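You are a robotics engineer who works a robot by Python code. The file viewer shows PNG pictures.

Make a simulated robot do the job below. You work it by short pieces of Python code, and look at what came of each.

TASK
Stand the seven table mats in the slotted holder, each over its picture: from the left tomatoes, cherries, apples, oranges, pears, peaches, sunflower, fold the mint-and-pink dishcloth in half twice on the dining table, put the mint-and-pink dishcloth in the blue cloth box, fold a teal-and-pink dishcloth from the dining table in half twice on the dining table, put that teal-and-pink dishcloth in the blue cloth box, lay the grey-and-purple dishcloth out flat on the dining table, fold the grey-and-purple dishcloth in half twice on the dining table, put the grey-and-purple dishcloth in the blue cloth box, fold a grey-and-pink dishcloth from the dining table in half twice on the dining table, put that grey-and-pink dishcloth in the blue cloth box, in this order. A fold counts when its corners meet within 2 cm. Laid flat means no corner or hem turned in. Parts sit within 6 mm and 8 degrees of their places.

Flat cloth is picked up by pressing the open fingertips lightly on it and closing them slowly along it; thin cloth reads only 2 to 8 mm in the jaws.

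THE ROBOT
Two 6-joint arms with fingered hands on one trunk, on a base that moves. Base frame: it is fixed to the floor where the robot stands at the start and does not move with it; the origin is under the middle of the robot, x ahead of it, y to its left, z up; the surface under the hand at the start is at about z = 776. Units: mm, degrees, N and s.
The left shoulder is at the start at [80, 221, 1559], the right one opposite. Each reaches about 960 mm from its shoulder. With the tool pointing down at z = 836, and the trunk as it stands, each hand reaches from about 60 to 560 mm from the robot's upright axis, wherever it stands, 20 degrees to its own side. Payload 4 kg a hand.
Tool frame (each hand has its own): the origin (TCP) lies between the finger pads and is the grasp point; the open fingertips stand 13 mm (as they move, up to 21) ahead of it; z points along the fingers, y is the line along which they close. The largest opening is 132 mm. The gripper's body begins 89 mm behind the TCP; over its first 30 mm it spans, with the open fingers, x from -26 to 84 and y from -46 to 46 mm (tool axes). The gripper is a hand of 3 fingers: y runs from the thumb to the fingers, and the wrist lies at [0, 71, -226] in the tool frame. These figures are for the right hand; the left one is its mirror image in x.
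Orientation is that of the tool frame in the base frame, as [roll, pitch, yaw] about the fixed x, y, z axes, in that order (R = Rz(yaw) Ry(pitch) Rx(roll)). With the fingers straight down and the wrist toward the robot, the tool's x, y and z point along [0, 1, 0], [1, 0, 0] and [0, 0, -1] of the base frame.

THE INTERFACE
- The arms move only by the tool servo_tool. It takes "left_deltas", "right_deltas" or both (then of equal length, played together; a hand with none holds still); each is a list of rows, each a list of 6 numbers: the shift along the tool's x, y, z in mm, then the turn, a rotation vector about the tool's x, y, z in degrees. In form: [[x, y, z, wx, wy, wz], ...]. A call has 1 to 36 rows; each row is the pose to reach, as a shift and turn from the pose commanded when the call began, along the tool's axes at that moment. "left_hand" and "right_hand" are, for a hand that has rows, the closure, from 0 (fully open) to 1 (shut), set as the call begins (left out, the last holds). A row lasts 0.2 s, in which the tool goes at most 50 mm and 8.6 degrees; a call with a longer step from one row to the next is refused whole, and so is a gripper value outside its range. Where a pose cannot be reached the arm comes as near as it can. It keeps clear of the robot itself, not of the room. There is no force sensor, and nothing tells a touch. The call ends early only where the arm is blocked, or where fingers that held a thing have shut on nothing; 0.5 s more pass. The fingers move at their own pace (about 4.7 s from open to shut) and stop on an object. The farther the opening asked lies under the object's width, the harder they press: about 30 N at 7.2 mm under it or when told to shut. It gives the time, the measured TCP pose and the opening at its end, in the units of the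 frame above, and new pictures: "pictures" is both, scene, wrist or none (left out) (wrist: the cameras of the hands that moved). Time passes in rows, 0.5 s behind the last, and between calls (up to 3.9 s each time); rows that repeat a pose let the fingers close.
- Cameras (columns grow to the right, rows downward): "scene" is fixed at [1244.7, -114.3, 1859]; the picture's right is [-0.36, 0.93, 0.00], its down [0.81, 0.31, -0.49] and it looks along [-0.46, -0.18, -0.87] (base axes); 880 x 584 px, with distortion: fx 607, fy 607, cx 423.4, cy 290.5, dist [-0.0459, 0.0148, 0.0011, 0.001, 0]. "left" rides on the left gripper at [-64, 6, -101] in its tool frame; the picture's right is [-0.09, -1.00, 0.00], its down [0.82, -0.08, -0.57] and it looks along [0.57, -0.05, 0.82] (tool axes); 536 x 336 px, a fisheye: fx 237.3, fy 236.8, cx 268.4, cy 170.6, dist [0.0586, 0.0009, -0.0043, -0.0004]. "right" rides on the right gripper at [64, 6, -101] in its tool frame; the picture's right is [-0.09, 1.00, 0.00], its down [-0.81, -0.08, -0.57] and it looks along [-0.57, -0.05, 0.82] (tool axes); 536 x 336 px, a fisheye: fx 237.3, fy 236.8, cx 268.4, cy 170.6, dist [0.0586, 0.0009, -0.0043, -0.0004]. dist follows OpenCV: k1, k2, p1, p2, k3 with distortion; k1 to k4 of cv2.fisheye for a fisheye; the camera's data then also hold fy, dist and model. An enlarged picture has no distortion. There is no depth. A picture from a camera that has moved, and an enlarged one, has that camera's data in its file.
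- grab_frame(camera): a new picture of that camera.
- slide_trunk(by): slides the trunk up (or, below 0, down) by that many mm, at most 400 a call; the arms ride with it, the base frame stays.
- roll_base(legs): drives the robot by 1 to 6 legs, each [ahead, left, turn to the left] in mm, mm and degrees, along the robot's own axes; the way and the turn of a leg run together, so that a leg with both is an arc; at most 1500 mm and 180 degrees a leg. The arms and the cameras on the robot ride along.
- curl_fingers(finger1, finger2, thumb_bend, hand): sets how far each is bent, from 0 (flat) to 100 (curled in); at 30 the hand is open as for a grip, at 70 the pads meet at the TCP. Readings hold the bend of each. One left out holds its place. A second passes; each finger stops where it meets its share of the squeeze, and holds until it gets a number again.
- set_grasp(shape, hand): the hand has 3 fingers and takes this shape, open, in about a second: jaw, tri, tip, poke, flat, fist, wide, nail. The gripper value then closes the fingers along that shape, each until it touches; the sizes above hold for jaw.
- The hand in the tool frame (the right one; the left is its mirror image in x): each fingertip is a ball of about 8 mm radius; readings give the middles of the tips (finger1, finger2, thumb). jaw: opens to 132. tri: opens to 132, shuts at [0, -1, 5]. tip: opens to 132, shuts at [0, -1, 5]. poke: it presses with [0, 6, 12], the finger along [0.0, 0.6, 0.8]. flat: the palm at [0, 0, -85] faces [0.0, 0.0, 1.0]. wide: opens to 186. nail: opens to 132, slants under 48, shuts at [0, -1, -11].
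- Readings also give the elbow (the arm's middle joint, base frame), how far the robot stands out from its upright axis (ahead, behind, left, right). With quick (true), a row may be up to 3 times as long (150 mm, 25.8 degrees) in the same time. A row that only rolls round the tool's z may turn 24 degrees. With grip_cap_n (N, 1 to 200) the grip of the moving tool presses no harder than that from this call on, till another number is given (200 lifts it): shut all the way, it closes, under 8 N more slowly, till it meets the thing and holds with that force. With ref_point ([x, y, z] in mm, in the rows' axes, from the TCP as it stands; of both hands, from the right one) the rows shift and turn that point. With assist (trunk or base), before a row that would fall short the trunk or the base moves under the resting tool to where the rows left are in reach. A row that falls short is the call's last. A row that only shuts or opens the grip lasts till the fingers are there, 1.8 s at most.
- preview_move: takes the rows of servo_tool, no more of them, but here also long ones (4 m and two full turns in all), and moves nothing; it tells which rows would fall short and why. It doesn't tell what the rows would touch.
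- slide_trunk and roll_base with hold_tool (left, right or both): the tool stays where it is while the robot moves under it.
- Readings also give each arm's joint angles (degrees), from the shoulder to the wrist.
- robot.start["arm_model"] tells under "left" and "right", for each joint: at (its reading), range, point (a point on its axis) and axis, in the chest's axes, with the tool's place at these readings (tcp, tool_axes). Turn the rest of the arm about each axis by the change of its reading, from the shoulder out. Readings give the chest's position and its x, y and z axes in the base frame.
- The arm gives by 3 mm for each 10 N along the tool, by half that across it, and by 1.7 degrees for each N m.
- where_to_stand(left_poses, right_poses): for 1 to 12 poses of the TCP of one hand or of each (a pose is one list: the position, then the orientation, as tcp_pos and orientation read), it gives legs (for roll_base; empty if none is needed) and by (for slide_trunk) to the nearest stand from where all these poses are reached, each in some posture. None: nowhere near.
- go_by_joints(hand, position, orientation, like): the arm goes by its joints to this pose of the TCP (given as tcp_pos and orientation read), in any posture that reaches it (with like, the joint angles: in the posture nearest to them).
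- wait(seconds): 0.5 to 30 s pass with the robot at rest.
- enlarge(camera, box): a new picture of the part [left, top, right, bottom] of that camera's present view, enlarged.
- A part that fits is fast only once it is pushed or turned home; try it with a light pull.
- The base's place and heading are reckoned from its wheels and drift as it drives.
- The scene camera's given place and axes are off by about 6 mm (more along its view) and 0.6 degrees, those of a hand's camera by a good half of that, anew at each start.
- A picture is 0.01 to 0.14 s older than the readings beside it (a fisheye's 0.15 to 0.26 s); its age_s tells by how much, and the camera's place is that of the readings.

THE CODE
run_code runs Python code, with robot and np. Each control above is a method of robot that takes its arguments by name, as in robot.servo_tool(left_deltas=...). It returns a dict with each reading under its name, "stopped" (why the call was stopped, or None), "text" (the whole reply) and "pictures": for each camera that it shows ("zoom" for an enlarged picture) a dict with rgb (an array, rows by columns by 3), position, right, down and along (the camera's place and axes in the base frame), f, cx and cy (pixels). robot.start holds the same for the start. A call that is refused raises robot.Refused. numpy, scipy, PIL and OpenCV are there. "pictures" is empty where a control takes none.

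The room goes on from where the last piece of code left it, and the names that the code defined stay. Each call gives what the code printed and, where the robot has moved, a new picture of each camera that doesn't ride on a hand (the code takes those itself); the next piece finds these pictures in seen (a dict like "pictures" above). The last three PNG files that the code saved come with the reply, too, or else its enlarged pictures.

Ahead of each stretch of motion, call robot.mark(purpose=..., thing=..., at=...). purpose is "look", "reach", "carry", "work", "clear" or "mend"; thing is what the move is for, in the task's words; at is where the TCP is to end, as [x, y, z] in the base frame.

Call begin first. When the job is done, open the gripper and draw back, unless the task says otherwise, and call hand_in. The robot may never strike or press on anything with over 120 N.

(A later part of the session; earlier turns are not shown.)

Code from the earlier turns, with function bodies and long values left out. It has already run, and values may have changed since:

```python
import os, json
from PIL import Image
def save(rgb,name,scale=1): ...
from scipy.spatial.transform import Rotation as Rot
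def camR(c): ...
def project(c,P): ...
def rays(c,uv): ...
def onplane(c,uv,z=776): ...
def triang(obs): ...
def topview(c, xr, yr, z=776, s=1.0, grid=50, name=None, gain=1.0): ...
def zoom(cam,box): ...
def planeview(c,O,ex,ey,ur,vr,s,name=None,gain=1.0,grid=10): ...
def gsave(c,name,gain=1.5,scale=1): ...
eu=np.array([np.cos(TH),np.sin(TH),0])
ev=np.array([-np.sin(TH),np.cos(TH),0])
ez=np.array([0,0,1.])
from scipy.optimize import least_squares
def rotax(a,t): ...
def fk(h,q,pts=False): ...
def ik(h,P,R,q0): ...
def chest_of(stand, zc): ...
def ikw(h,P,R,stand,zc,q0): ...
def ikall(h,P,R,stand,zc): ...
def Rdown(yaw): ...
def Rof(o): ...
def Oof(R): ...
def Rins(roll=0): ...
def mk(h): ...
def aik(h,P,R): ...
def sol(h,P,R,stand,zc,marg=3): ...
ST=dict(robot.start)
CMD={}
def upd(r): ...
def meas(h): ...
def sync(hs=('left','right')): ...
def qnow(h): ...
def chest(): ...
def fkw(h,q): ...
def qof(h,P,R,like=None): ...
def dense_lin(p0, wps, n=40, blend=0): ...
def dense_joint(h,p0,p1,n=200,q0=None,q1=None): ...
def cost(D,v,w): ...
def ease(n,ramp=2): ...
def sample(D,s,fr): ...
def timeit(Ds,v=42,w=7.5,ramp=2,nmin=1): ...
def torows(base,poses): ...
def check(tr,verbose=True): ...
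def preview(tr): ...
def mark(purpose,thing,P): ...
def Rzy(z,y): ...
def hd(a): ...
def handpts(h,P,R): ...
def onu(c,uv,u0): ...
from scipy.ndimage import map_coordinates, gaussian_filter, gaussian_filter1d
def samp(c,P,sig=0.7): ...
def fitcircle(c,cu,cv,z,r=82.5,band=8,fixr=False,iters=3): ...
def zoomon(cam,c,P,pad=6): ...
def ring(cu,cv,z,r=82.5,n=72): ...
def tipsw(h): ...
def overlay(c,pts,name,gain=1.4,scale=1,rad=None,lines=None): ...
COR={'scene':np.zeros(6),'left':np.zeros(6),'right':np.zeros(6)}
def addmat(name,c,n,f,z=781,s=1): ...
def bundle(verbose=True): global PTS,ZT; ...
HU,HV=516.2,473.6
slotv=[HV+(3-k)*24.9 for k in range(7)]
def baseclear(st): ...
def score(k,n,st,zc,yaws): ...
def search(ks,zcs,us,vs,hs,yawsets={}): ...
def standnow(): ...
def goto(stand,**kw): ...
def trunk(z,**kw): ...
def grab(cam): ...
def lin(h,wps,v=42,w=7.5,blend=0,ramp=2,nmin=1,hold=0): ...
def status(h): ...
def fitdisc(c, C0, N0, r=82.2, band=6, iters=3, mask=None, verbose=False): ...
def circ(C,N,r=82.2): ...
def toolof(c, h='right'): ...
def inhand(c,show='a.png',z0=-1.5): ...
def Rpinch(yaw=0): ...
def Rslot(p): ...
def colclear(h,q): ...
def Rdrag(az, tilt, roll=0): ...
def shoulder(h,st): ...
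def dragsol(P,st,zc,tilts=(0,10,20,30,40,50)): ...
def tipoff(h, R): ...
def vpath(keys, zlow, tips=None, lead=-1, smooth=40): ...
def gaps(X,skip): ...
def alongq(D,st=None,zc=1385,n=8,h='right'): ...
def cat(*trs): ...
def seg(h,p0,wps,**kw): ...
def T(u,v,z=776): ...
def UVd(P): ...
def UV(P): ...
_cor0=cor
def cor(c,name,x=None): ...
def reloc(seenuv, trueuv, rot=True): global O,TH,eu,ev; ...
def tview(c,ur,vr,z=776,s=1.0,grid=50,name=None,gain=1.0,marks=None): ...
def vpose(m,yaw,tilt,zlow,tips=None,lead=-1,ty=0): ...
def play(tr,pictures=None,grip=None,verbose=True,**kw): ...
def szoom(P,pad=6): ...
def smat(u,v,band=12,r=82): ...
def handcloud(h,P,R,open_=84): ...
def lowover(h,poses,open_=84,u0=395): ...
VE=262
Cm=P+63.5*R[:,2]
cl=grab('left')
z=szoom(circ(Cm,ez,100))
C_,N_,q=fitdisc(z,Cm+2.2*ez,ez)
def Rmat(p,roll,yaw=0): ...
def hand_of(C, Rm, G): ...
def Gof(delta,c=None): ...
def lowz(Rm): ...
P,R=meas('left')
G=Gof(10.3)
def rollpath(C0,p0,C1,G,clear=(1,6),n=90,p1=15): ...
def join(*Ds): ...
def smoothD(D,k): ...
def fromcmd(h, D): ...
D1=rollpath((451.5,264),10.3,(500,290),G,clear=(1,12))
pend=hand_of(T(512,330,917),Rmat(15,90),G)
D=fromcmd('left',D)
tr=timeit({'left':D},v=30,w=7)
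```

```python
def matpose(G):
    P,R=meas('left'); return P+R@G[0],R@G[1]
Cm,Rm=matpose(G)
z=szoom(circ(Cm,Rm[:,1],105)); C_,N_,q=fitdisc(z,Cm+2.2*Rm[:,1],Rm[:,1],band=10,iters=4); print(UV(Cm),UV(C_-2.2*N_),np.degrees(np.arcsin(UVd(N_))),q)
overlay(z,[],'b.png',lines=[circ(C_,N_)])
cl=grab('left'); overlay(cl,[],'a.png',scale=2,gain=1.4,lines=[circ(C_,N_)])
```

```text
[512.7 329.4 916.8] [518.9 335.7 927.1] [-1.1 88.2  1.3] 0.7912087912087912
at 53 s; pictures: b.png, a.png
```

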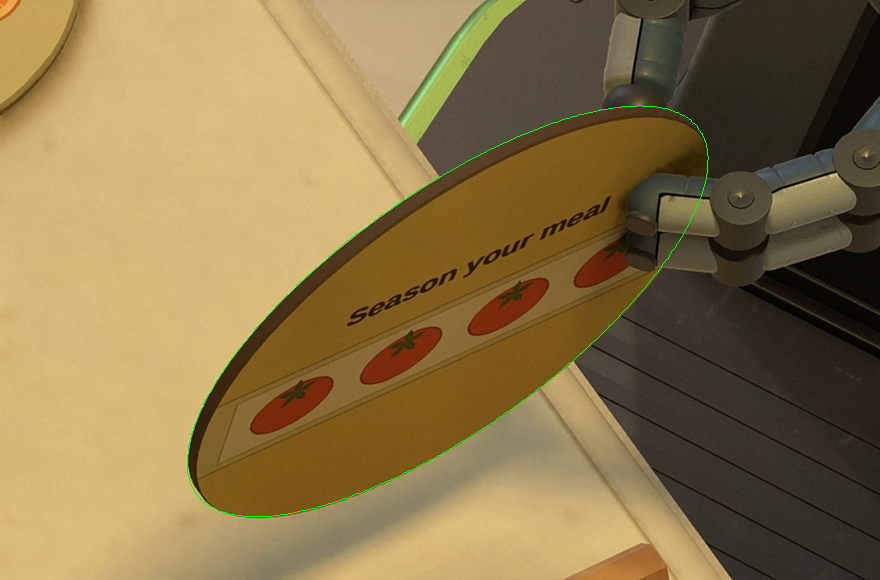

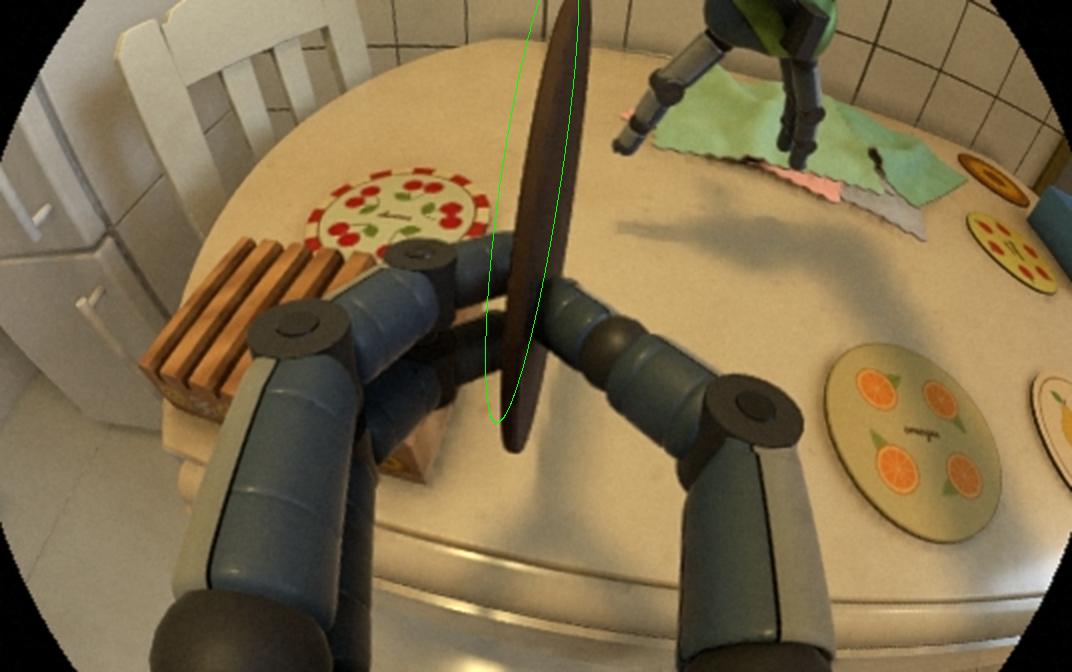

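```python
_c=cor; cor=_cor0; old=dict(COR); bundle(); cor=_c
print(old)
TK=4.4
def silh(c,C,N,r=82.2,n=120):
    a=np.cross(N,[0.3,0.5,0.8]); a/=np.linalg.norm(a); b=np.cross(N,a); an=np.linspace(0,2*np.pi,n,endpoint=False)
    d=np.cos(an)[:,None]*a+np.sin(an)[:,None]*b; P=C+r*d; toc=c['position']-P
    side=np.sign(toc@N)*np.where((toc*d).sum(1)>0,-1,1)
    return P+side[:,None]*N*TK/2, np.cross(N,d), d, side
def pixsamp(c,uv,sig=0.7):
    H,W=c['rgb'].shape[:2]
    if '_f' not in c: c['_f']=gaussian_filter(c['rgb'].astype(float),(sig,sig,0))
    ok=(uv[:,0]>1)&(uv[:,0]<W-2)&(uv[:,1]>1)&(uv[:,1]<H-2)
    return np.stack([map_coordinates(np.log(c['_f'][...,k]+8),[uv[:,1],uv[:,0]],order=1) for k in range(3)],1),ok
def edgefind(c,P,Tn,band):
    # search across the tangent Tn, within band mm, for the strongest edge; gives rays and the search direction
    ray=P-c['position']; ray/=np.linalg.norm(ray,axis=1,keepdims=True); nn=np.cross(ray,Tn); nn/=np.linalg.norm(nn,axis=1,keepdims=True)+1e-9
    s=np.arange(-band,band+.01,0.1); Q=P[:,None,:]+s[None,:,None]*nn[:,None,:]
    col,ok=pixsamp(c,project(c,Q.reshape(-1,3))); col=col.reshape(len(P),len(s),3); ok=ok.reshape(len(P),len(s)).all(1)
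    g=np.linalg.norm(gaussian_filter1d(col,2,axis=1,order=1),axis=2); k=g.argmax(1)
    ok&=(k>0)&(k<len(s)-1)
    return P+s[k][:,None]*nn,nn,ok
def fitthick(cams,C,N,bands=(4,2.5,1.5,1.2),avoid=None):
    C=np.array(C,float); N=np.array(N,float)
    for band in bands:
        data=[]
        for c in cams:
            P,Tn,d,side=silh(c,C,N); E,nn,ok=edgefind(c,P,Tn,band)
            ray=P-c['position']; ray/=np.linalg.norm(ray,axis=1,keepdims=True); ok&=np.abs((ray*Tn).sum(1))<0.93
            if avoid is not None: ok&=np.linalg.norm(P-avoid,axis=1)>32
            data.append((P[ok]-C,E[ok],nn[ok]))
        a=np.cross(N,[0.3,0.5,0.8]); a/=np.linalg.norm(a); b=np.cross(N,a)
        def f(x):
            Rr=Rot.from_rotvec(x[3]*a+x[4]*b).as_matrix()
            return np.concatenate([((C+x[:3]+Pl@Rr.T-E)*nn).sum(1) for Pl,E,nn in data]+[x[:3]*0.1,x[3:]*5])
        s=least_squares(f,np.zeros(5),loss='cauchy',f_scale=0.35); x=s.x
        C=C+x[:3]; N=Rot.from_rotvec(x[3]*a+x[4]*b).as_matrix()@N
    return C,N,(np.abs(s.fun)<0.5).mean()
def both(C,N): return [circ(C+N*TK/2,N),circ(C-N*TK/2,N)]
def holderlines(du=0,dv=0):
    L=[]
    for v in slotv:
        for s in (-6.1,6.1): L.append([T(HU-60+du,v+s+dv,825.3),T(HU+60+du,v+s+dv,825.3)])
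        for s in (-3.4,3.4): L.append([T(HU-60+du,v+s+dv,822),T(HU-60+du,v+s+dv,813)])
    return L
z=szoom(circ(Cm,Rm[:,1],105)); cl=grab('left')
C_,N_,q=fitthick([z,cl],Cm,Rm[:,1],avoid=meas('left')[0]); print(UV(Cm),UV(C_),np.degrees(np.arcsin(UVd(N_))),q)
overlay(z,[],'b.png',lines=both(C_,N_)+holderlines()); overlay(cl,[],'a.png',scale=2,gain=1.4,lines=both(C_,N_)+holderlines())
```

```text
{'scene': [-0.35, -3.1, -0.31, -0.53, -0.05, 0.27], 'left': [1.95, 1.16, 2.16, 0.28, -0.08, 0.04], 'right': [-0.49, 0.37, -2.96, 0.03, 0.06, 0.14]} 776.5370280137026
{'cherries': array([682.3, 489.3, 781.5]), 'hBL': array([579.3, 562.9, 825.5]), 'hBR': array([579.3, 383. , 825.5]), 'hFL': array([459.1, 562.7, 825.5]), 'hFR': array([460.2, 383.3, 825.5]), 'oranges': array([552.1,  59.2, 781.5]), 'tomatoes': array([911.1, 548.6, 781.5])}
res [0.9 0.5 0.  0.2 0.6 0.6 0.6 0.1 0.2 0.1 0.2 0.2 0.2 0.3 0.4 0.2 0.2 0.9 0.4 0.2 0.6 0.7 0.8 1.8 0.3 0.4 0.4 0.7 0.2]
{'scene': array([-0.5, -3.4, -0.9, -0.5, -0. ,  0.3]), 'left': array([ 0.5,  1.3,  2.2,  0.2, -0.2, -0. ]), 'right': array([-0.5,  0.4, -2.9,  0. ,  0. ,  0.1])}
[512.7 329.4 916.8] [511.4 331.4 913.1] [-1.8 88.1  0.3] 0.8042328042328042
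at 53 s; pictures: b.png, a.png
```

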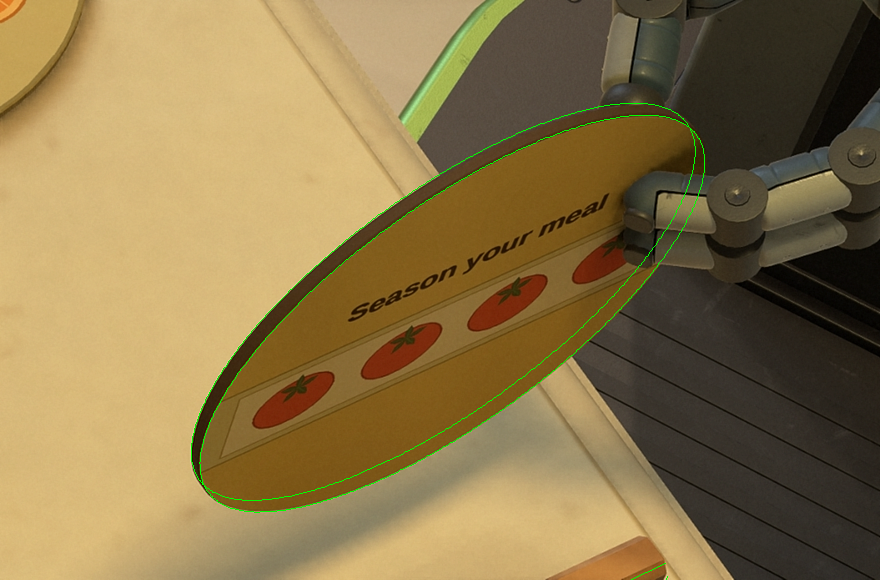

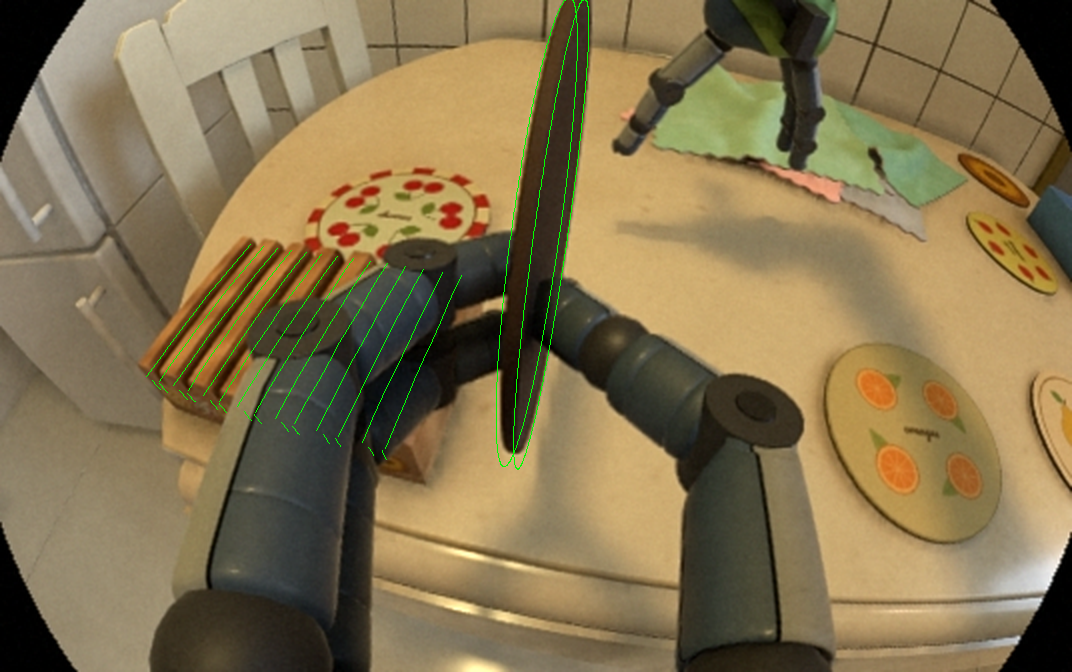

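```python
G=Gof(8.5); print(G[0])
p=hand_of(T(HU-0.7,slotv[0]+0.6,917),Rmat(15,90),G)
tr=lin('left',[p],v=40); ok=check(tr); print([round(colclear('left',qof('left',*p))) for p in tr['left']])
if ok: play(tr)
```

```text
[ 0.  -8.1 60.7]
left 8 rows; q end [ 11.6 -14.9 107.8  76.1 -75.5  14.4] min [-36.7 -26.6 107.8  61.4 -75.5  14.4] max [ 11.6 -14.9 116.3  76.1 -27.3  33.2] maxstep 10.2 elbow/wrist end [ -24.9  355.  1013.   231.2  584.   993.2] low z [1013.   993.2]
[87, 91, 70, 48, 30, 22, 24, 28]
left at [456.5 547.9 932.5] err [ 0.1 -0.  -0.3] ang [ 0.   0.1 -0.1] w 2.6 t 55.0
at 55 s; pictures: scene
```

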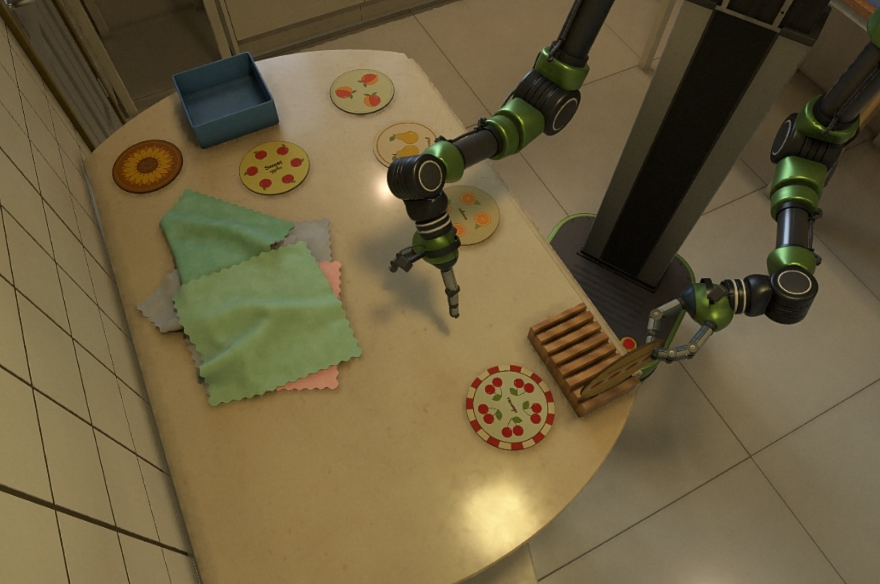

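```python
def lookslot(k,show=True):
    Cm,Rm=matpose(G)
    z=szoom(np.r_[circ(Cm,Rm[:,1],95),[T(HU-65,slotv[k],800),T(HU+65,slotv[k],800)]]); cl=grab('left')
    C_,N_,q=fitthick([z,cl],Cm,Rm[:,1],avoid=meas('left')[0]); print('pred',UV(Cm),'fit',UV(C_),np.degrees(np.arcsin(UVd(N_))),round(q,2),'slot',round(slotv[k],1))
    zl_=cor(zoomon('left',cl,np.array([T(HU-65,slotv[k]+30,805),T(HU-65,slotv[k]-30,805),T(HU+60,slotv[k]-30,825),T(HU+60,slotv[k]+30,825)]),4),'left')
    if show:
        overlay(z,[],'b.png',lines=both(C_,N_)+holderlines()); overlay(zl_,[],'a.png',scale=2,gain=1.4,lines=holderlines())
    return C_,N_,z,zl_
C_,N_,z,zl_=lookslot(0)
```

```text
pred [515.6 548.9 916.6] fit [512.4 549.5 907. ] [-0.7 89.3 -0.1] 0.68 slot 548.3
at 55 s; pictures: b.png, a.png
```

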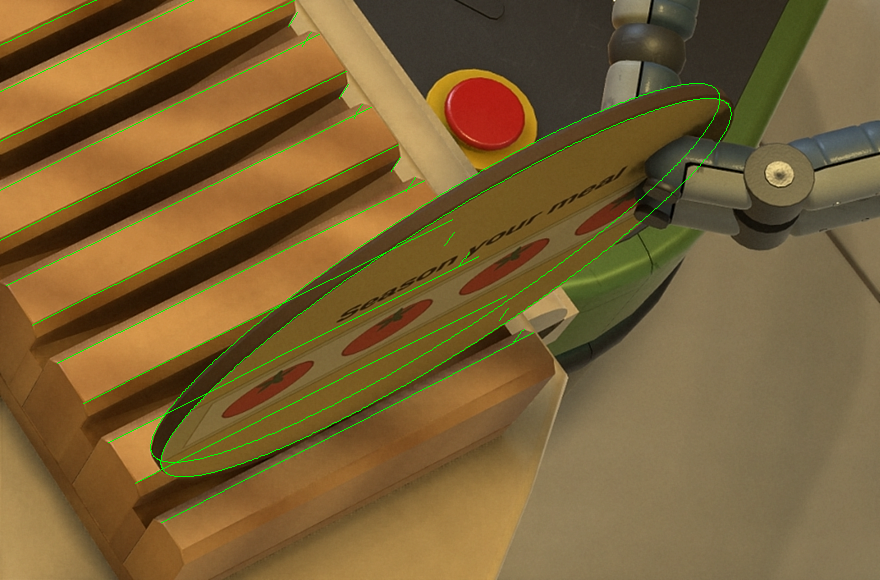

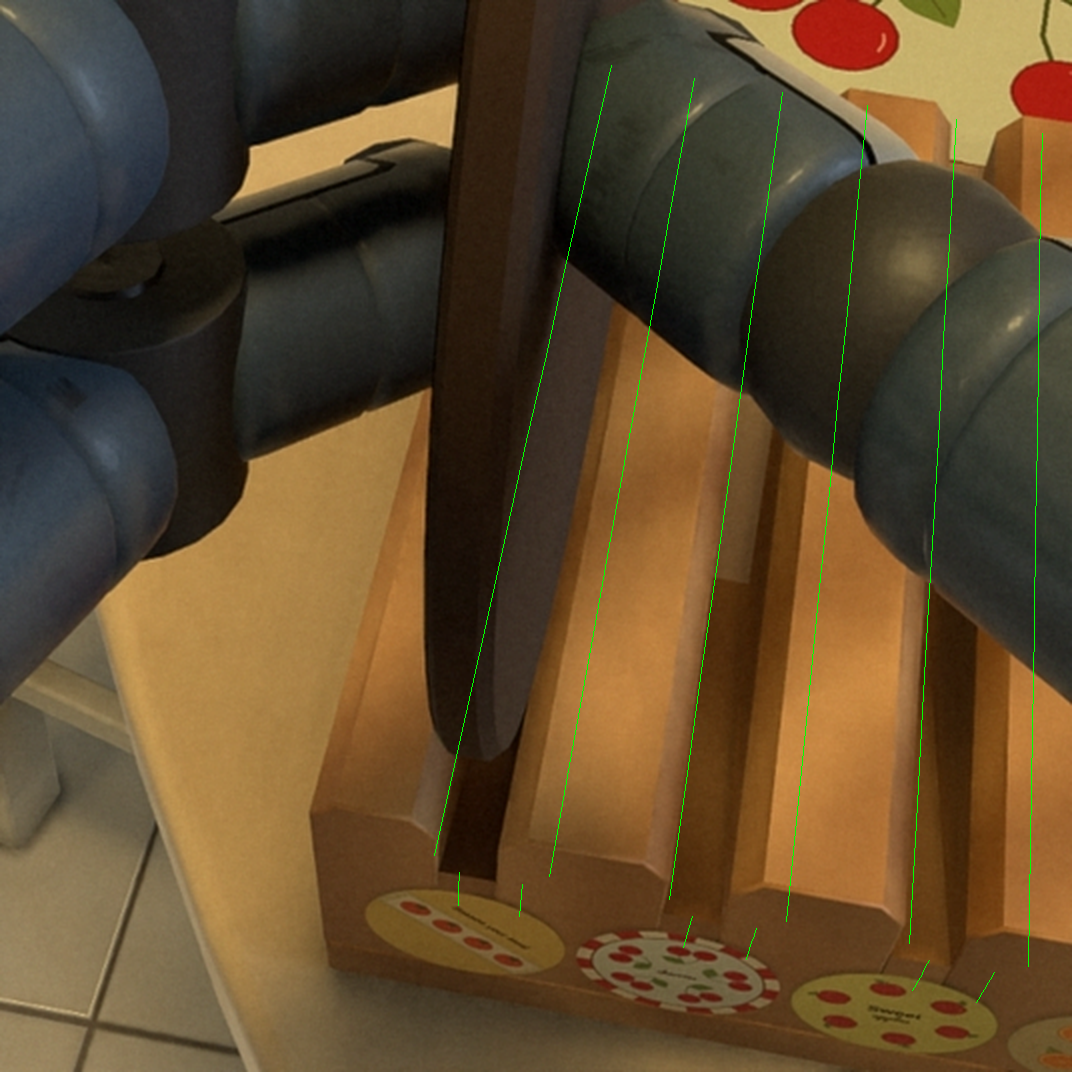

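```python
def tangentpts(c,C,N,r=82.2):
    w=c['position']-C; w=w-(w@N)*N; L=np.linalg.norm(w); e=w/L; f=np.cross(N,e); a=np.arccos(r/L)
    d=np.array([np.cos(a)*e+s*np.sin(a)*f for s in (1,-1)]); return d
def fitthick(cams,C,N,bands=(4,2.5,1.5,1.2),avoid=None):
    C=np.array(C,float); N=np.array(N,float)
    for band in bands:
        data=[]
        for c in cams:
            P,Tn,d,side=silh(c,C,N); E,nn,ok=edgefind(c,P,Tn,band)
            ray=P-c['position']; ray/=np.linalg.norm(ray,axis=1,keepdims=True); ok&=np.abs((ray*Tn).sum(1))<0.93
            if avoid is not None: ok&=np.linalg.norm(P-avoid,axis=1)>32
            data.append((P[ok]-C,E[ok],nn[ok]))
            if np.linalg.norm(c['position']-C)<400:
                P=np.array([C+82.2*d+s*N for d in tangentpts(c,C,N) for s in np.linspace(-1.2,1.2,12)])
                E,nn,ok=edgefind(c,P,np.tile(N,(len(P),1)),band*2); data.append((P[ok]-C,E[ok],nn[ok]))
        a=np.cross(N,[0.3,0.5,0.8]); a/=np.linalg.norm(a); b=np.cross(N,a)
        def f(x):
            Rr=Rot.from_rotvec(x[3]*a+x[4]*b).as_matrix()
            return np.concatenate([((C+x[:3]+Pl@Rr.T-E)*nn).sum(1) for Pl,E,nn in data]+[x[:3]*0.1,x[3:]*5])
        s=least_squares(f,np.zeros(5),loss='cauchy',f_scale=0.5); x=s.x
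        C=C+x[:3]; N=Rot.from_rotvec(x[3]*a+x[4]*b).as_matrix()@N
    return C,N,(np.abs(s.fun)<0.5).mean()
pp=np.array([[411,818],[531,838],[650,859],[765,884],[886,904],[857,89],[933,100]])/2
print(UV(onplane(zl_,pp,825.3)), [slotv[0]+6.1,slotv[0]-6.1,slotv[1]+6.1,slotv[1]-6.1,slotv[2]+6.1])
cl=grab('left'); Cm,Rm=matpose(G)
for cams in ([cl],[z],[z,cl]):
    C_,N_,q=fitthick(cams,Cm,Rm[:,1],avoid=meas('left')[0]); print(UV(C_),np.degrees(np.arcsin(UVd(N_))),round(q,2))
C_,N_,q=fitthick([cl],Cm,Rm[:,1],avoid=meas('left')[0])
overlay(cl,[],'a.png',scale=2,gain=1.4,lines=both(C_,N_))
```

```text
[[459.7 557.6 825.3]
 [459.9 544.8 825.3]
 [460.  532.1 825.3]
 [459.6 519.9 825.3]
 [459.9 507.2 825.3]
 [579.2 518.9 825.3]
 [579.4 508.  825.3]] [554.4, 542.1999999999999, 529.5, 517.3, 504.6]
[516.5 548.9 915.7] [-1.4 88.6 -0.2] 0.67
[513.7 550.2 909.7] [-0.6 89.4 -0.1] 0.78
[511.6 549.3 905.3] [-0.7 89.3 -0.1] 0.66
at 55 s; pictures: a.png
```

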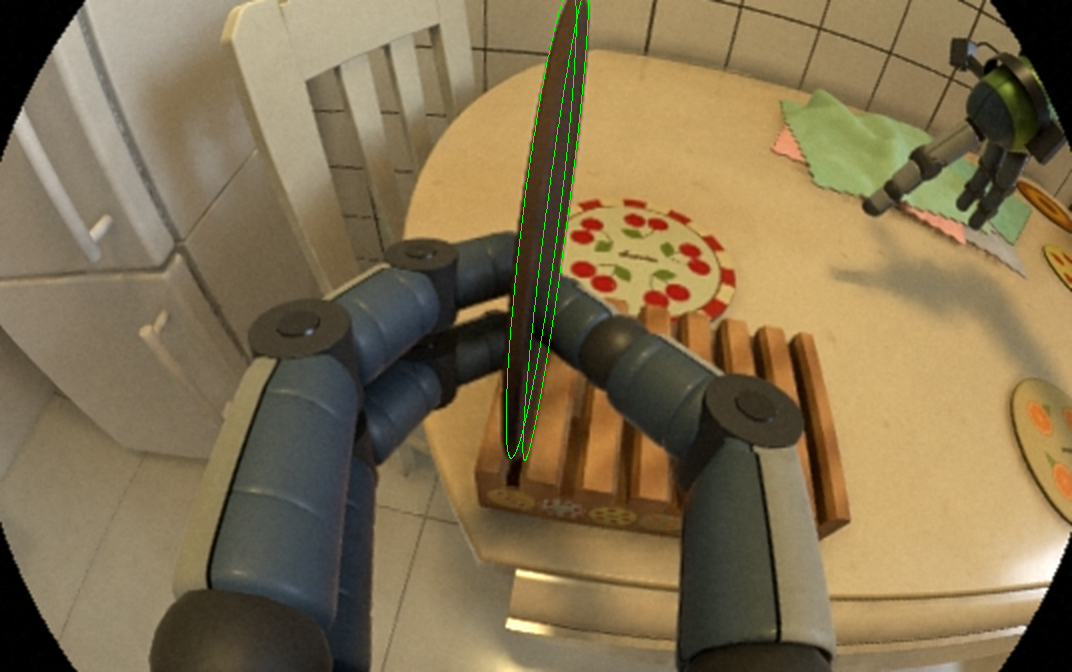

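```python
z2=szoom(np.array([T(HU-60,slotv[0]+20,825),T(HU+60,slotv[0]+20,825),T(HU-60,slotv[0]-20,825),T(HU+60,slotv[0]-20,825)]),2)
planeview(z2,T(HU,slotv[0],825.3),-ev,eu,(-35,35),(-70,70),7,'a.png',gain=1.5,grid=5)
planeview(zl_,T(HU+3.3,slotv[0]+2.7,825.3),-ev,eu,(-35,35),(-70,70),7,'b.png',gain=1.8,grid=5)
im=np.hstack([np.array(Image.open('a.png')),np.array(Image.open('b.png'))]); save(im,'c.png'); os.remove('a.png'); os.remove('b.png')
print(UV(z2['position']),UV(zl_['position']))
```

```text
[ 994.1  754.2 1860.8] [ 377.1  537.2 1019.5]
at 55 s; pictures: c.png
```

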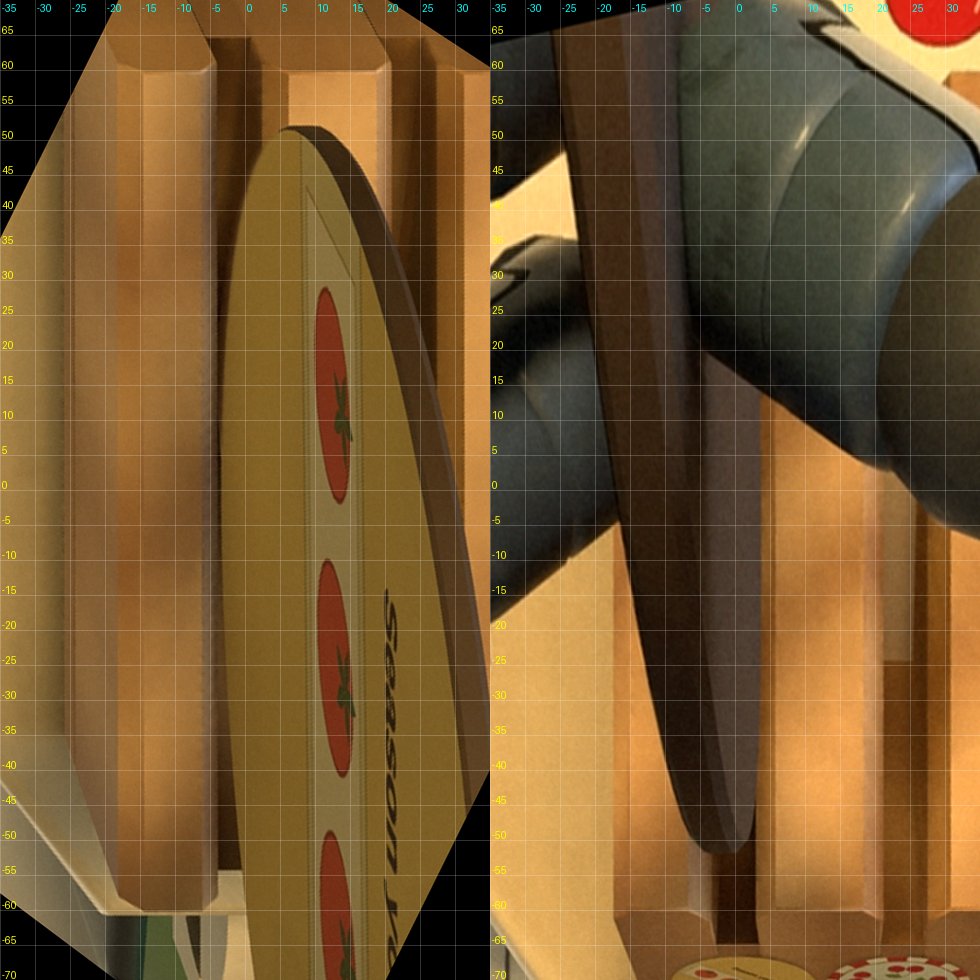

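```python
cr_=grab('right'); overlay(cr_,[],'a.png',scale=2,gain=1.4,lines=both(C_,N_)+holderlines())
zl3=cor(zoom('left',[235,150,305,250]),'left'); gsave(zl3,'b.png',2.2,2)
print(zl3['age_s'],cr_['age_s'])
```

```text
0.219 0.234
at 55 s; pictures: a.png, b.png
```

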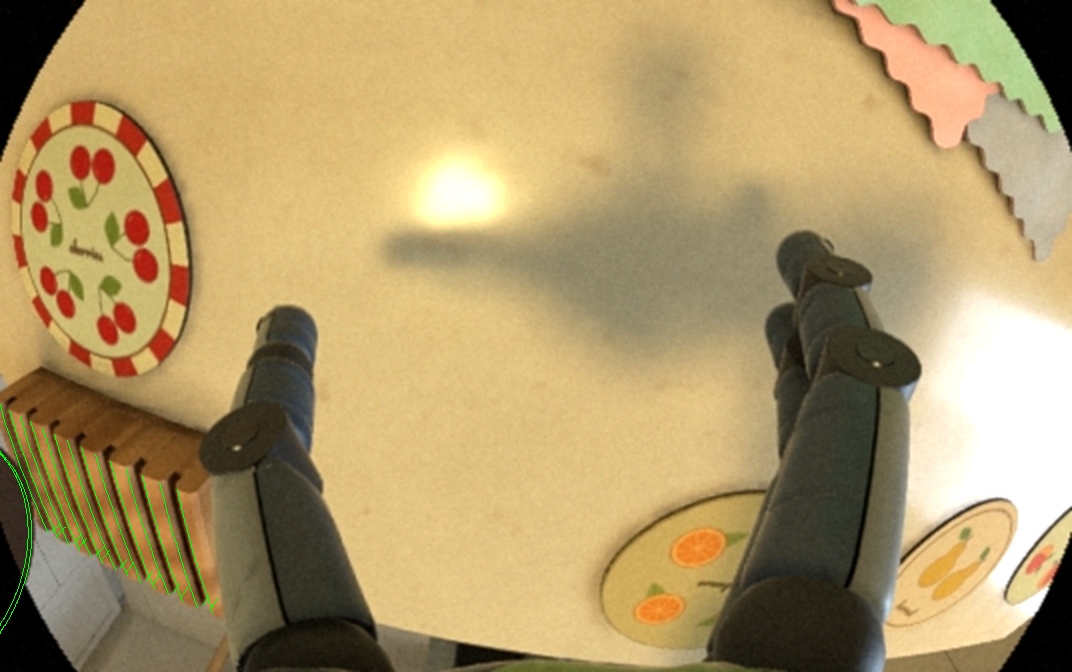

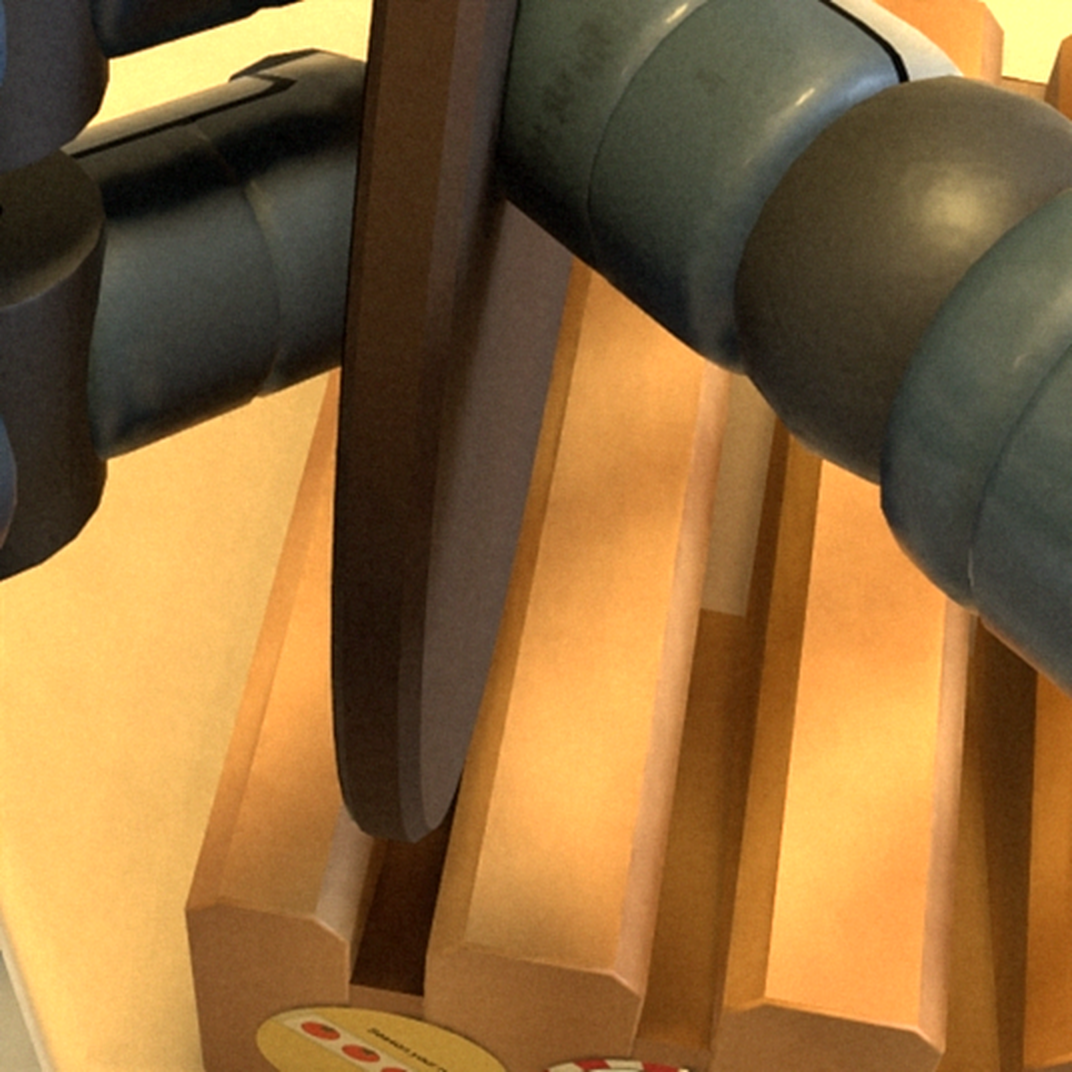

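```python
P,R=meas('left')
def intool(c,uv,x0):
    d=rays(c,np.array(uv)/2)[0]@R; o=R.T@(c['position']-P); return o+d*(x0-o[0])/d[0]
for n,uv,x0 in [('f1 dip',(420,253),-21),('f1 pip',(297,324),-22.5),('thumb ip',(755,405),-12),('thumb ball',(610,345),0),('f1 tip front',(500,233),-12)]: print(n,intool(cl,uv,x0))
Cm,Rm=matpose(G)
zz=szoom(np.array([P+40*ev,P-50*ev,P+30*eu,P-70*eu]),4)
cen=P+R@np.array([-12,0,0]); planeview(zz,cen,-Rm[:,1],Rm[:,2],(-70,70),(-80,30),7,'a.png',gain=1.6,grid=10);
```

```text
f1 dip [-21.   24.1 -12.1]
f1 pip [-22.5  37.5 -42.7]
thumb ip [-12.  -39.9 -42. ]
thumb ball [  0.  -19.3  -9.8]
f1 tip front [-12.    9.4  23. ]
at 55 s; pictures: a.png
```

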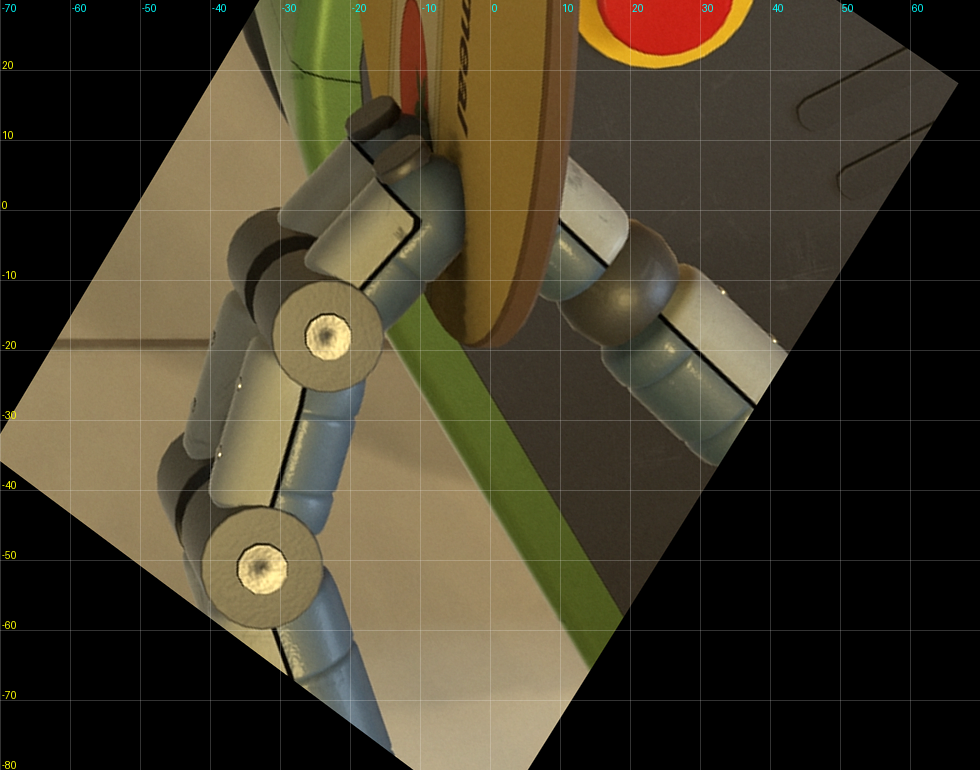

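```python
G=Gof(9.2)
c0=CMD['left']; p=hand_of(T(HU,slotv[0]-1.5,917),Rmat(15,90),G); print(UV(p[0]),UV(c0[0]))
tr=lin('left',[(p[0]-3*ez,p[1]),(p[0]-40.5*ez,p[1])],v=10,hold=1)
mark('carry','tomatoes table mat',tr['left'][-1][0])
play(tr); status('left')
C_,N_,z,zl_=lookslot(0)
```

```text
[457.1 545.8 932.8] [456.4 547.9 932.8]
left at [457.4 545.5 894.4] err [ 0.3 -0.3  2.1] ang [ 0.1 -0.2  0.2] w 2.6 t 56.6
left tips [[-12.2, 7.7, 3.9], [12.1, 8.0, 4.1], [0.5, -7.5, 2.9]] low z [897.6 874.  883.8] bend [70.0, 70.0, 73.0]
pred [516.6 546.4 878.8] fit [519.7 546.6 874.2] [-1.4 88.5 -0.6] 0.61 slot 548.3
at 57 s; pictures: scene, b.png, a.png
```

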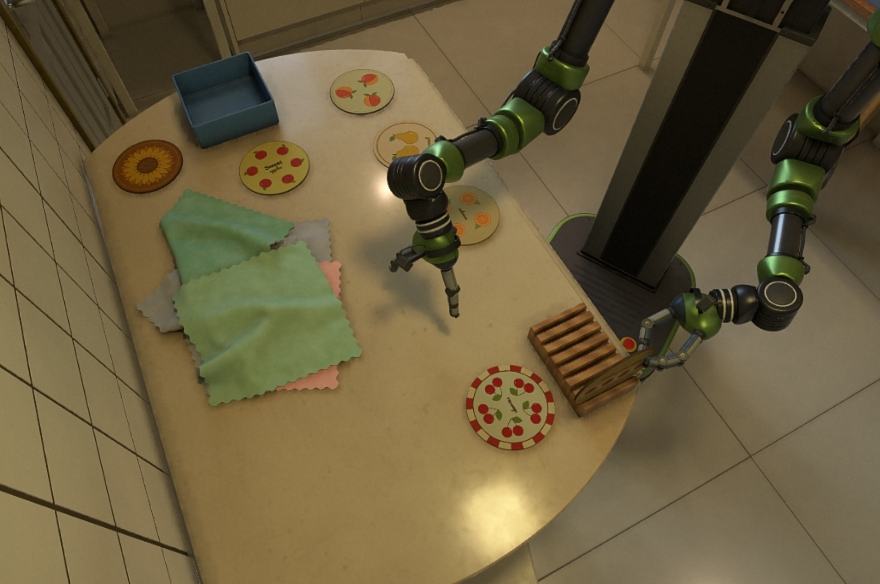

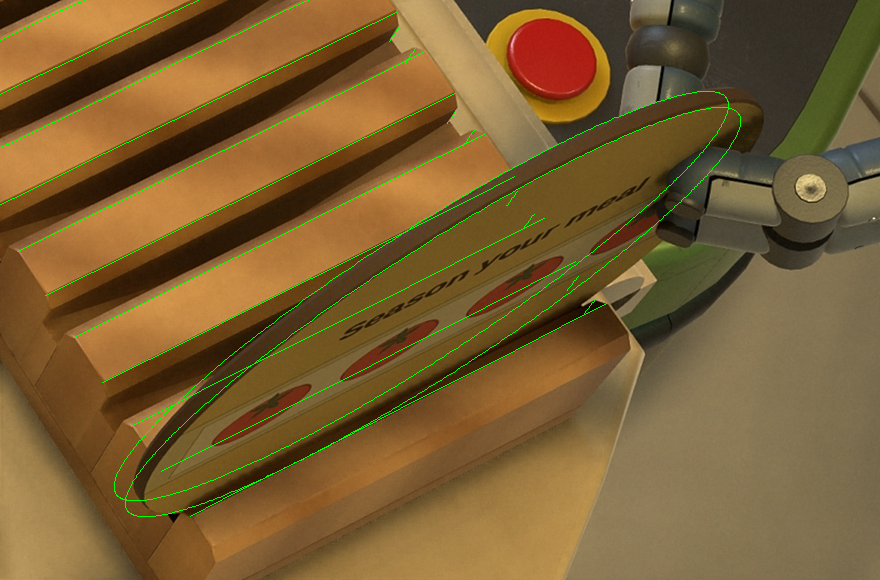

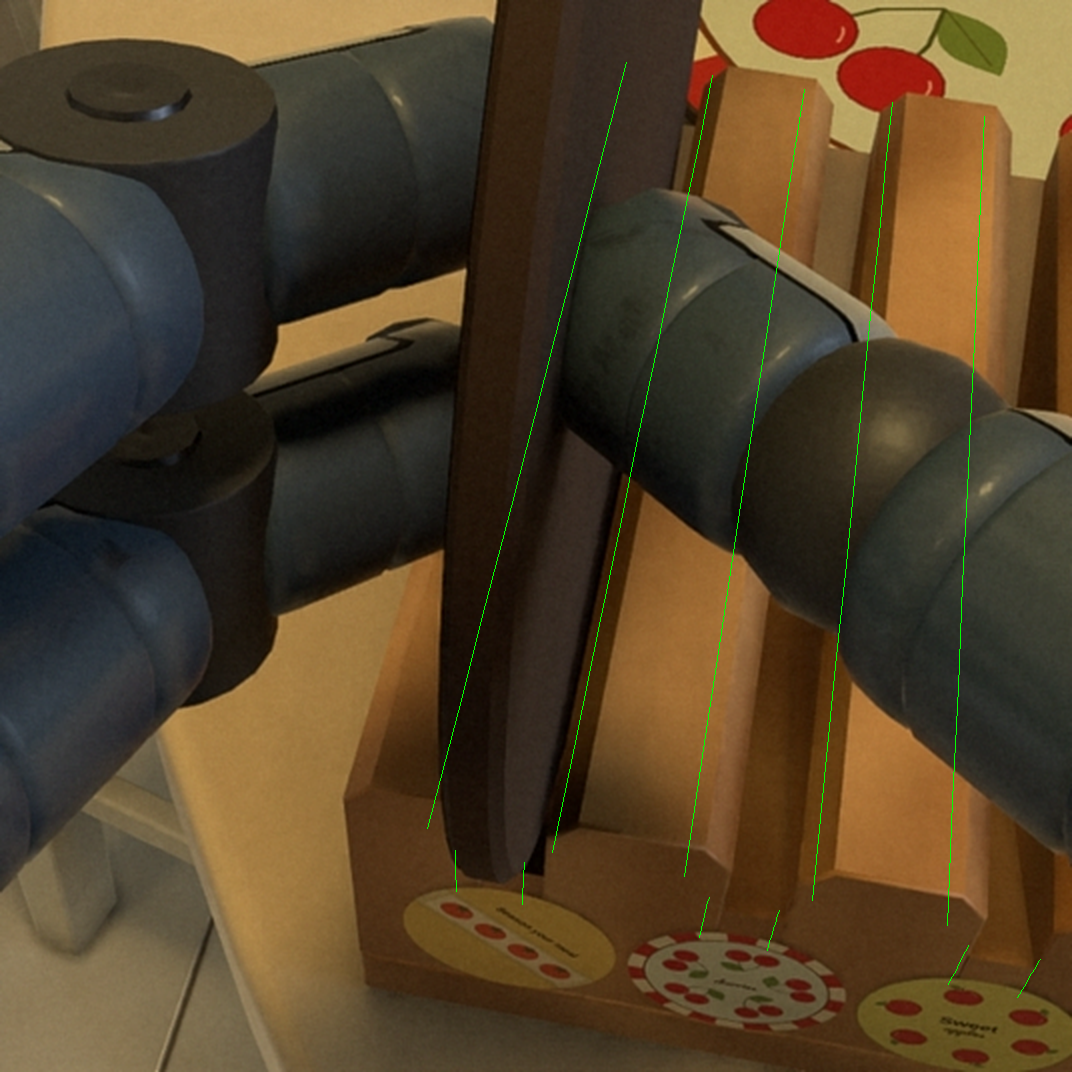

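```python
LOFF=np.array([2.0,-1.9,3.0])   # holder in the left arm's own readings, against the scene frame
TIPS_W=np.array([[12,74.5,4.8],[-12,74.5,4.8],[0,-75,4.0]])
TIPS_V=np.array([[12,58.5,4.8],[-12,58.5,4.8],[0,-58.6,4.4]])
def padto(tr):
    n=max(len(p) for p in tr.values()); return {h:p+[p[-1]]*(n-len(p)) for h,p in tr.items()}
def backpath(back=42):
    P,R=CMD['left']; p1=(P-back*R[:,2],R); pre=(T(335,VE+2,778.8),Rpinch())
    Dj=dense_joint('left',p1,pre,q0=qof('left',*p1),q1=sol('left',*pre,standnow(),ST['chest position'][2],0))
    tt=np.linspace(0,1,len(Dj[0])); U=UV(Dj[0])
    # keep the tips behind the leaf and the standing mats
    lim=np.interp(tt,[0,0.12,0.6,1],[U[0,0],385,360,335]); Dj=(Dj[0]-np.maximum(U[:,0]-lim,0)[:,None]*eu,Dj[1])
    return smoothD(join(dense_lin((P,R),[p1]),Dj),8)
Dl=backpath()
tl_=timeit({'left':Dl},v=40); tl_['left']=[CMD['left']]*2+tl_['left']; check(tl_); print(lowover('left',tl_['left'][6:],20)); print([round(colclear('left',qof('left',*p))) for p in tl_['left']])
print(np.array([UV(p[0]) for p in tl_['left']]))
Dc,Xc=vpath([(679.5,500,-50,34),(682,400,-50,20),(680,340,-56,12),(640,282,-72,6)],775.2,tips=TIPS_W)
print(gaps(Xc,['tomatoes','cherries'])); alongq(Dc,n=5)
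p0=(Dc[0][0],Dc[1][0]); tr_=seg('right',CMD['right'],[(p0[0]+45*ez,p0[1]),(p0[0]+5*ez,p0[1])],v=35,blend=30); check(tr_)
```

```text
left 24 rows; q end [-85.  -26.5  90.5 -58.3 -47.3  90. ] min [-85.  -26.6  90.5 -58.3 -77.8   7.7] max [ 14.6 -14.6 107.1  77.8 -47.3  90. ] maxstep 7.9 elbow/wrist end [ -58.1  503.5 1032.9  110.3  266.4  849.1] low z [1012.9  849.1]
(np.float64(763.7313169752197), np.float64(402.37802014390564))
[30, 30, 22, 7, 3, 7, 16, 29, 41, 52, 62, 73, 85, 91, 86, 80, 76, 73, 70, 69, 69, 66, 58, 55]
[[457.1 545.8 892.3]
 [457.1 545.8 892.3]
 [444.8 543.7 895.6]
 [421.2 536.8 897.4]
 [404.9 514.6 871. ]
 [393.3 492.7 841.4]
 [384.9 471.7 811.7]
 [381.5 453.6 784. ]
 [378.6 438.9 759.1]
 [371.5 427.8 737.6]
 [359.4 420.2 720.1]
 [348.3 415.3 707.3]
 [340.1 412.2 699.3]
 [335.2 409.3 696.1]
 [333.6 405.3 697.3]
 [334.8 398.8 702.2]
 [337.9 389.  710. ]
 [341.5 375.6 719.9]
 [344.4 358.5 731.2]
 [344.  338.2 743.2]
 [341.  315.2 755.3]
 [338.  290.2 767.3]
 [336.  272.9 775. ]
 [335.  264.  778.8]]
{'holder': 21}
   [721.3 529.6 790.7] [-12.5  36.2  38.6  48.7 -50.8  57.1] 288
   [723.4 473.6 790.3] [ -7.8  32.8  47.1  44.5 -63.6  64.1] 278
   [725.3 416.  789.8] [ -3.1  31.   52.   42.2 -73.8  69.7] 275
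   [719.  356.5 789.2] [  1.2  26.7  59.9  40.5 -79.8  79. ] 257
   [692.7 295.1 788.7] [  5.3  18.2  73.3  39.2 -82.   92.4] 214
right 12 rows; q end [-12.5  35.6  40.5  47.9 -51.7  58.4] min [-12.5  17.3  40.5  39.9 -92.3  58.4] max [ 12.3  35.6  86.4  47.9 -51.7  88.5] maxstep 8.6 elbow/wrist end [ 424.3  182.2 1103.5  661.5  401.6  985.3] low z [1039.2  985.3]
at 57 s; pictures: none, as the robot has not moved
```

```python
def backpath(back=42,ve=None):
    ve=VE+2 if ve is None else ve
    P,R=CMD['left']; p1=(P-back*R[:,2],R); pre=(T(335,ve,778.8),Rpinch())
    Dj=dense_lin(p1,[pre])
    return smoothD(join(dense_lin((P,R),[p1]),Dj),6)
Dl=backpath(44)
tl_=timeit({'left':Dl},v=40); tl_['left']=[CMD['left']]*2+tl_['left']; check(tl_); print(lowover('left',tl_['left'][6:],20)); print([round(colclear('left',qof('left',*p))) for p in tl_['left']])
print(np.array([np.r_[UV(p[0]),qof('left',*p)] for p in tl_['left']]))
preview(tl_)
```

```text
left 17 rows; q end [-85.  -26.5  90.5 -58.3 -47.3  90. ] min [-85.  -34.9  90.5 -58.3 -76.8 -20. ] max [ 15.1 -14.6 108.4  77.8 -15.9  90.1] maxstep 44.6 elbow/wrist end [ -58.1  503.5 1032.9  110.3  266.4  849.1] low z [1012.9  849.1]
(np.float64(837.2869562796867), np.float64(409.1590121711935))
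[30, 30, 21, 5, 2, 7, 17, 33, 56, 65, 68, 75, 80, 82, 74, 61, 55]
[[457.1 545.8 892.3  10.7 -14.6 100.7  77.8 -72.4   7.8]
 [457.1 545.8 892.3  10.7 -14.6 100.7  77.8 -72.4   7.8]
 [444.4 543.6 895.7  12.2 -16.3 102.7  77.7 -73.9   7.7]
 [419.2 538.3 901.9  15.1 -19.7 106.4  77.4 -76.8   7. ]
 [408.3 515.1 892.9  12.6 -23.3 107.8  74.4 -73.7  -0. ]
 [401.6 492.3 882.5   8.6 -26.1 108.3  71.6 -68.6  -6.6]
 [394.9 469.5 872.1   3.7 -28.8 108.4  68.9 -62.3 -12.5]
 [388.3 446.6 861.7  -2.4 -31.1 108.1  66.3 -54.5 -17.2]
 [381.6 423.8 851.4  -9.9 -33.  107.5  63.3 -45.3 -20. ]
 [375.  401.  841.  -19.3 -34.3 106.4  58.3 -34.8 -19.2]
 [368.3 378.2 830.6 -30.3 -34.9 104.9  46.7 -23.8 -10.3]
 [361.6 355.3 820.3 -42.6 -34.8 103.   15.2 -15.9  19.8]
 [355.  332.5 809.9 -55.1 -33.8 100.6 -29.4 -18.2  63.8]
 [348.3 309.7 799.5 -66.7 -32.   97.7 -49.5 -27.7  83.4]
 [341.7 286.8 789.2 -76.7 -29.5  94.4 -56.1 -37.9  89.2]
 [337.2 271.6 782.3 -82.4 -27.6  91.9 -57.8 -44.3  90.1]
 [335.  264.  778.8 -85.  -26.5  90.5 -58.3 -47.3  90. ]]
every row is in reach
left fingertips at the last pose, as now bent (base frame): [[418.0, -41.0, 786.0], [435.0, -23.0, 786.0], [426.0, -32.0, 771.0]]
at 57 s; pictures: scene
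```

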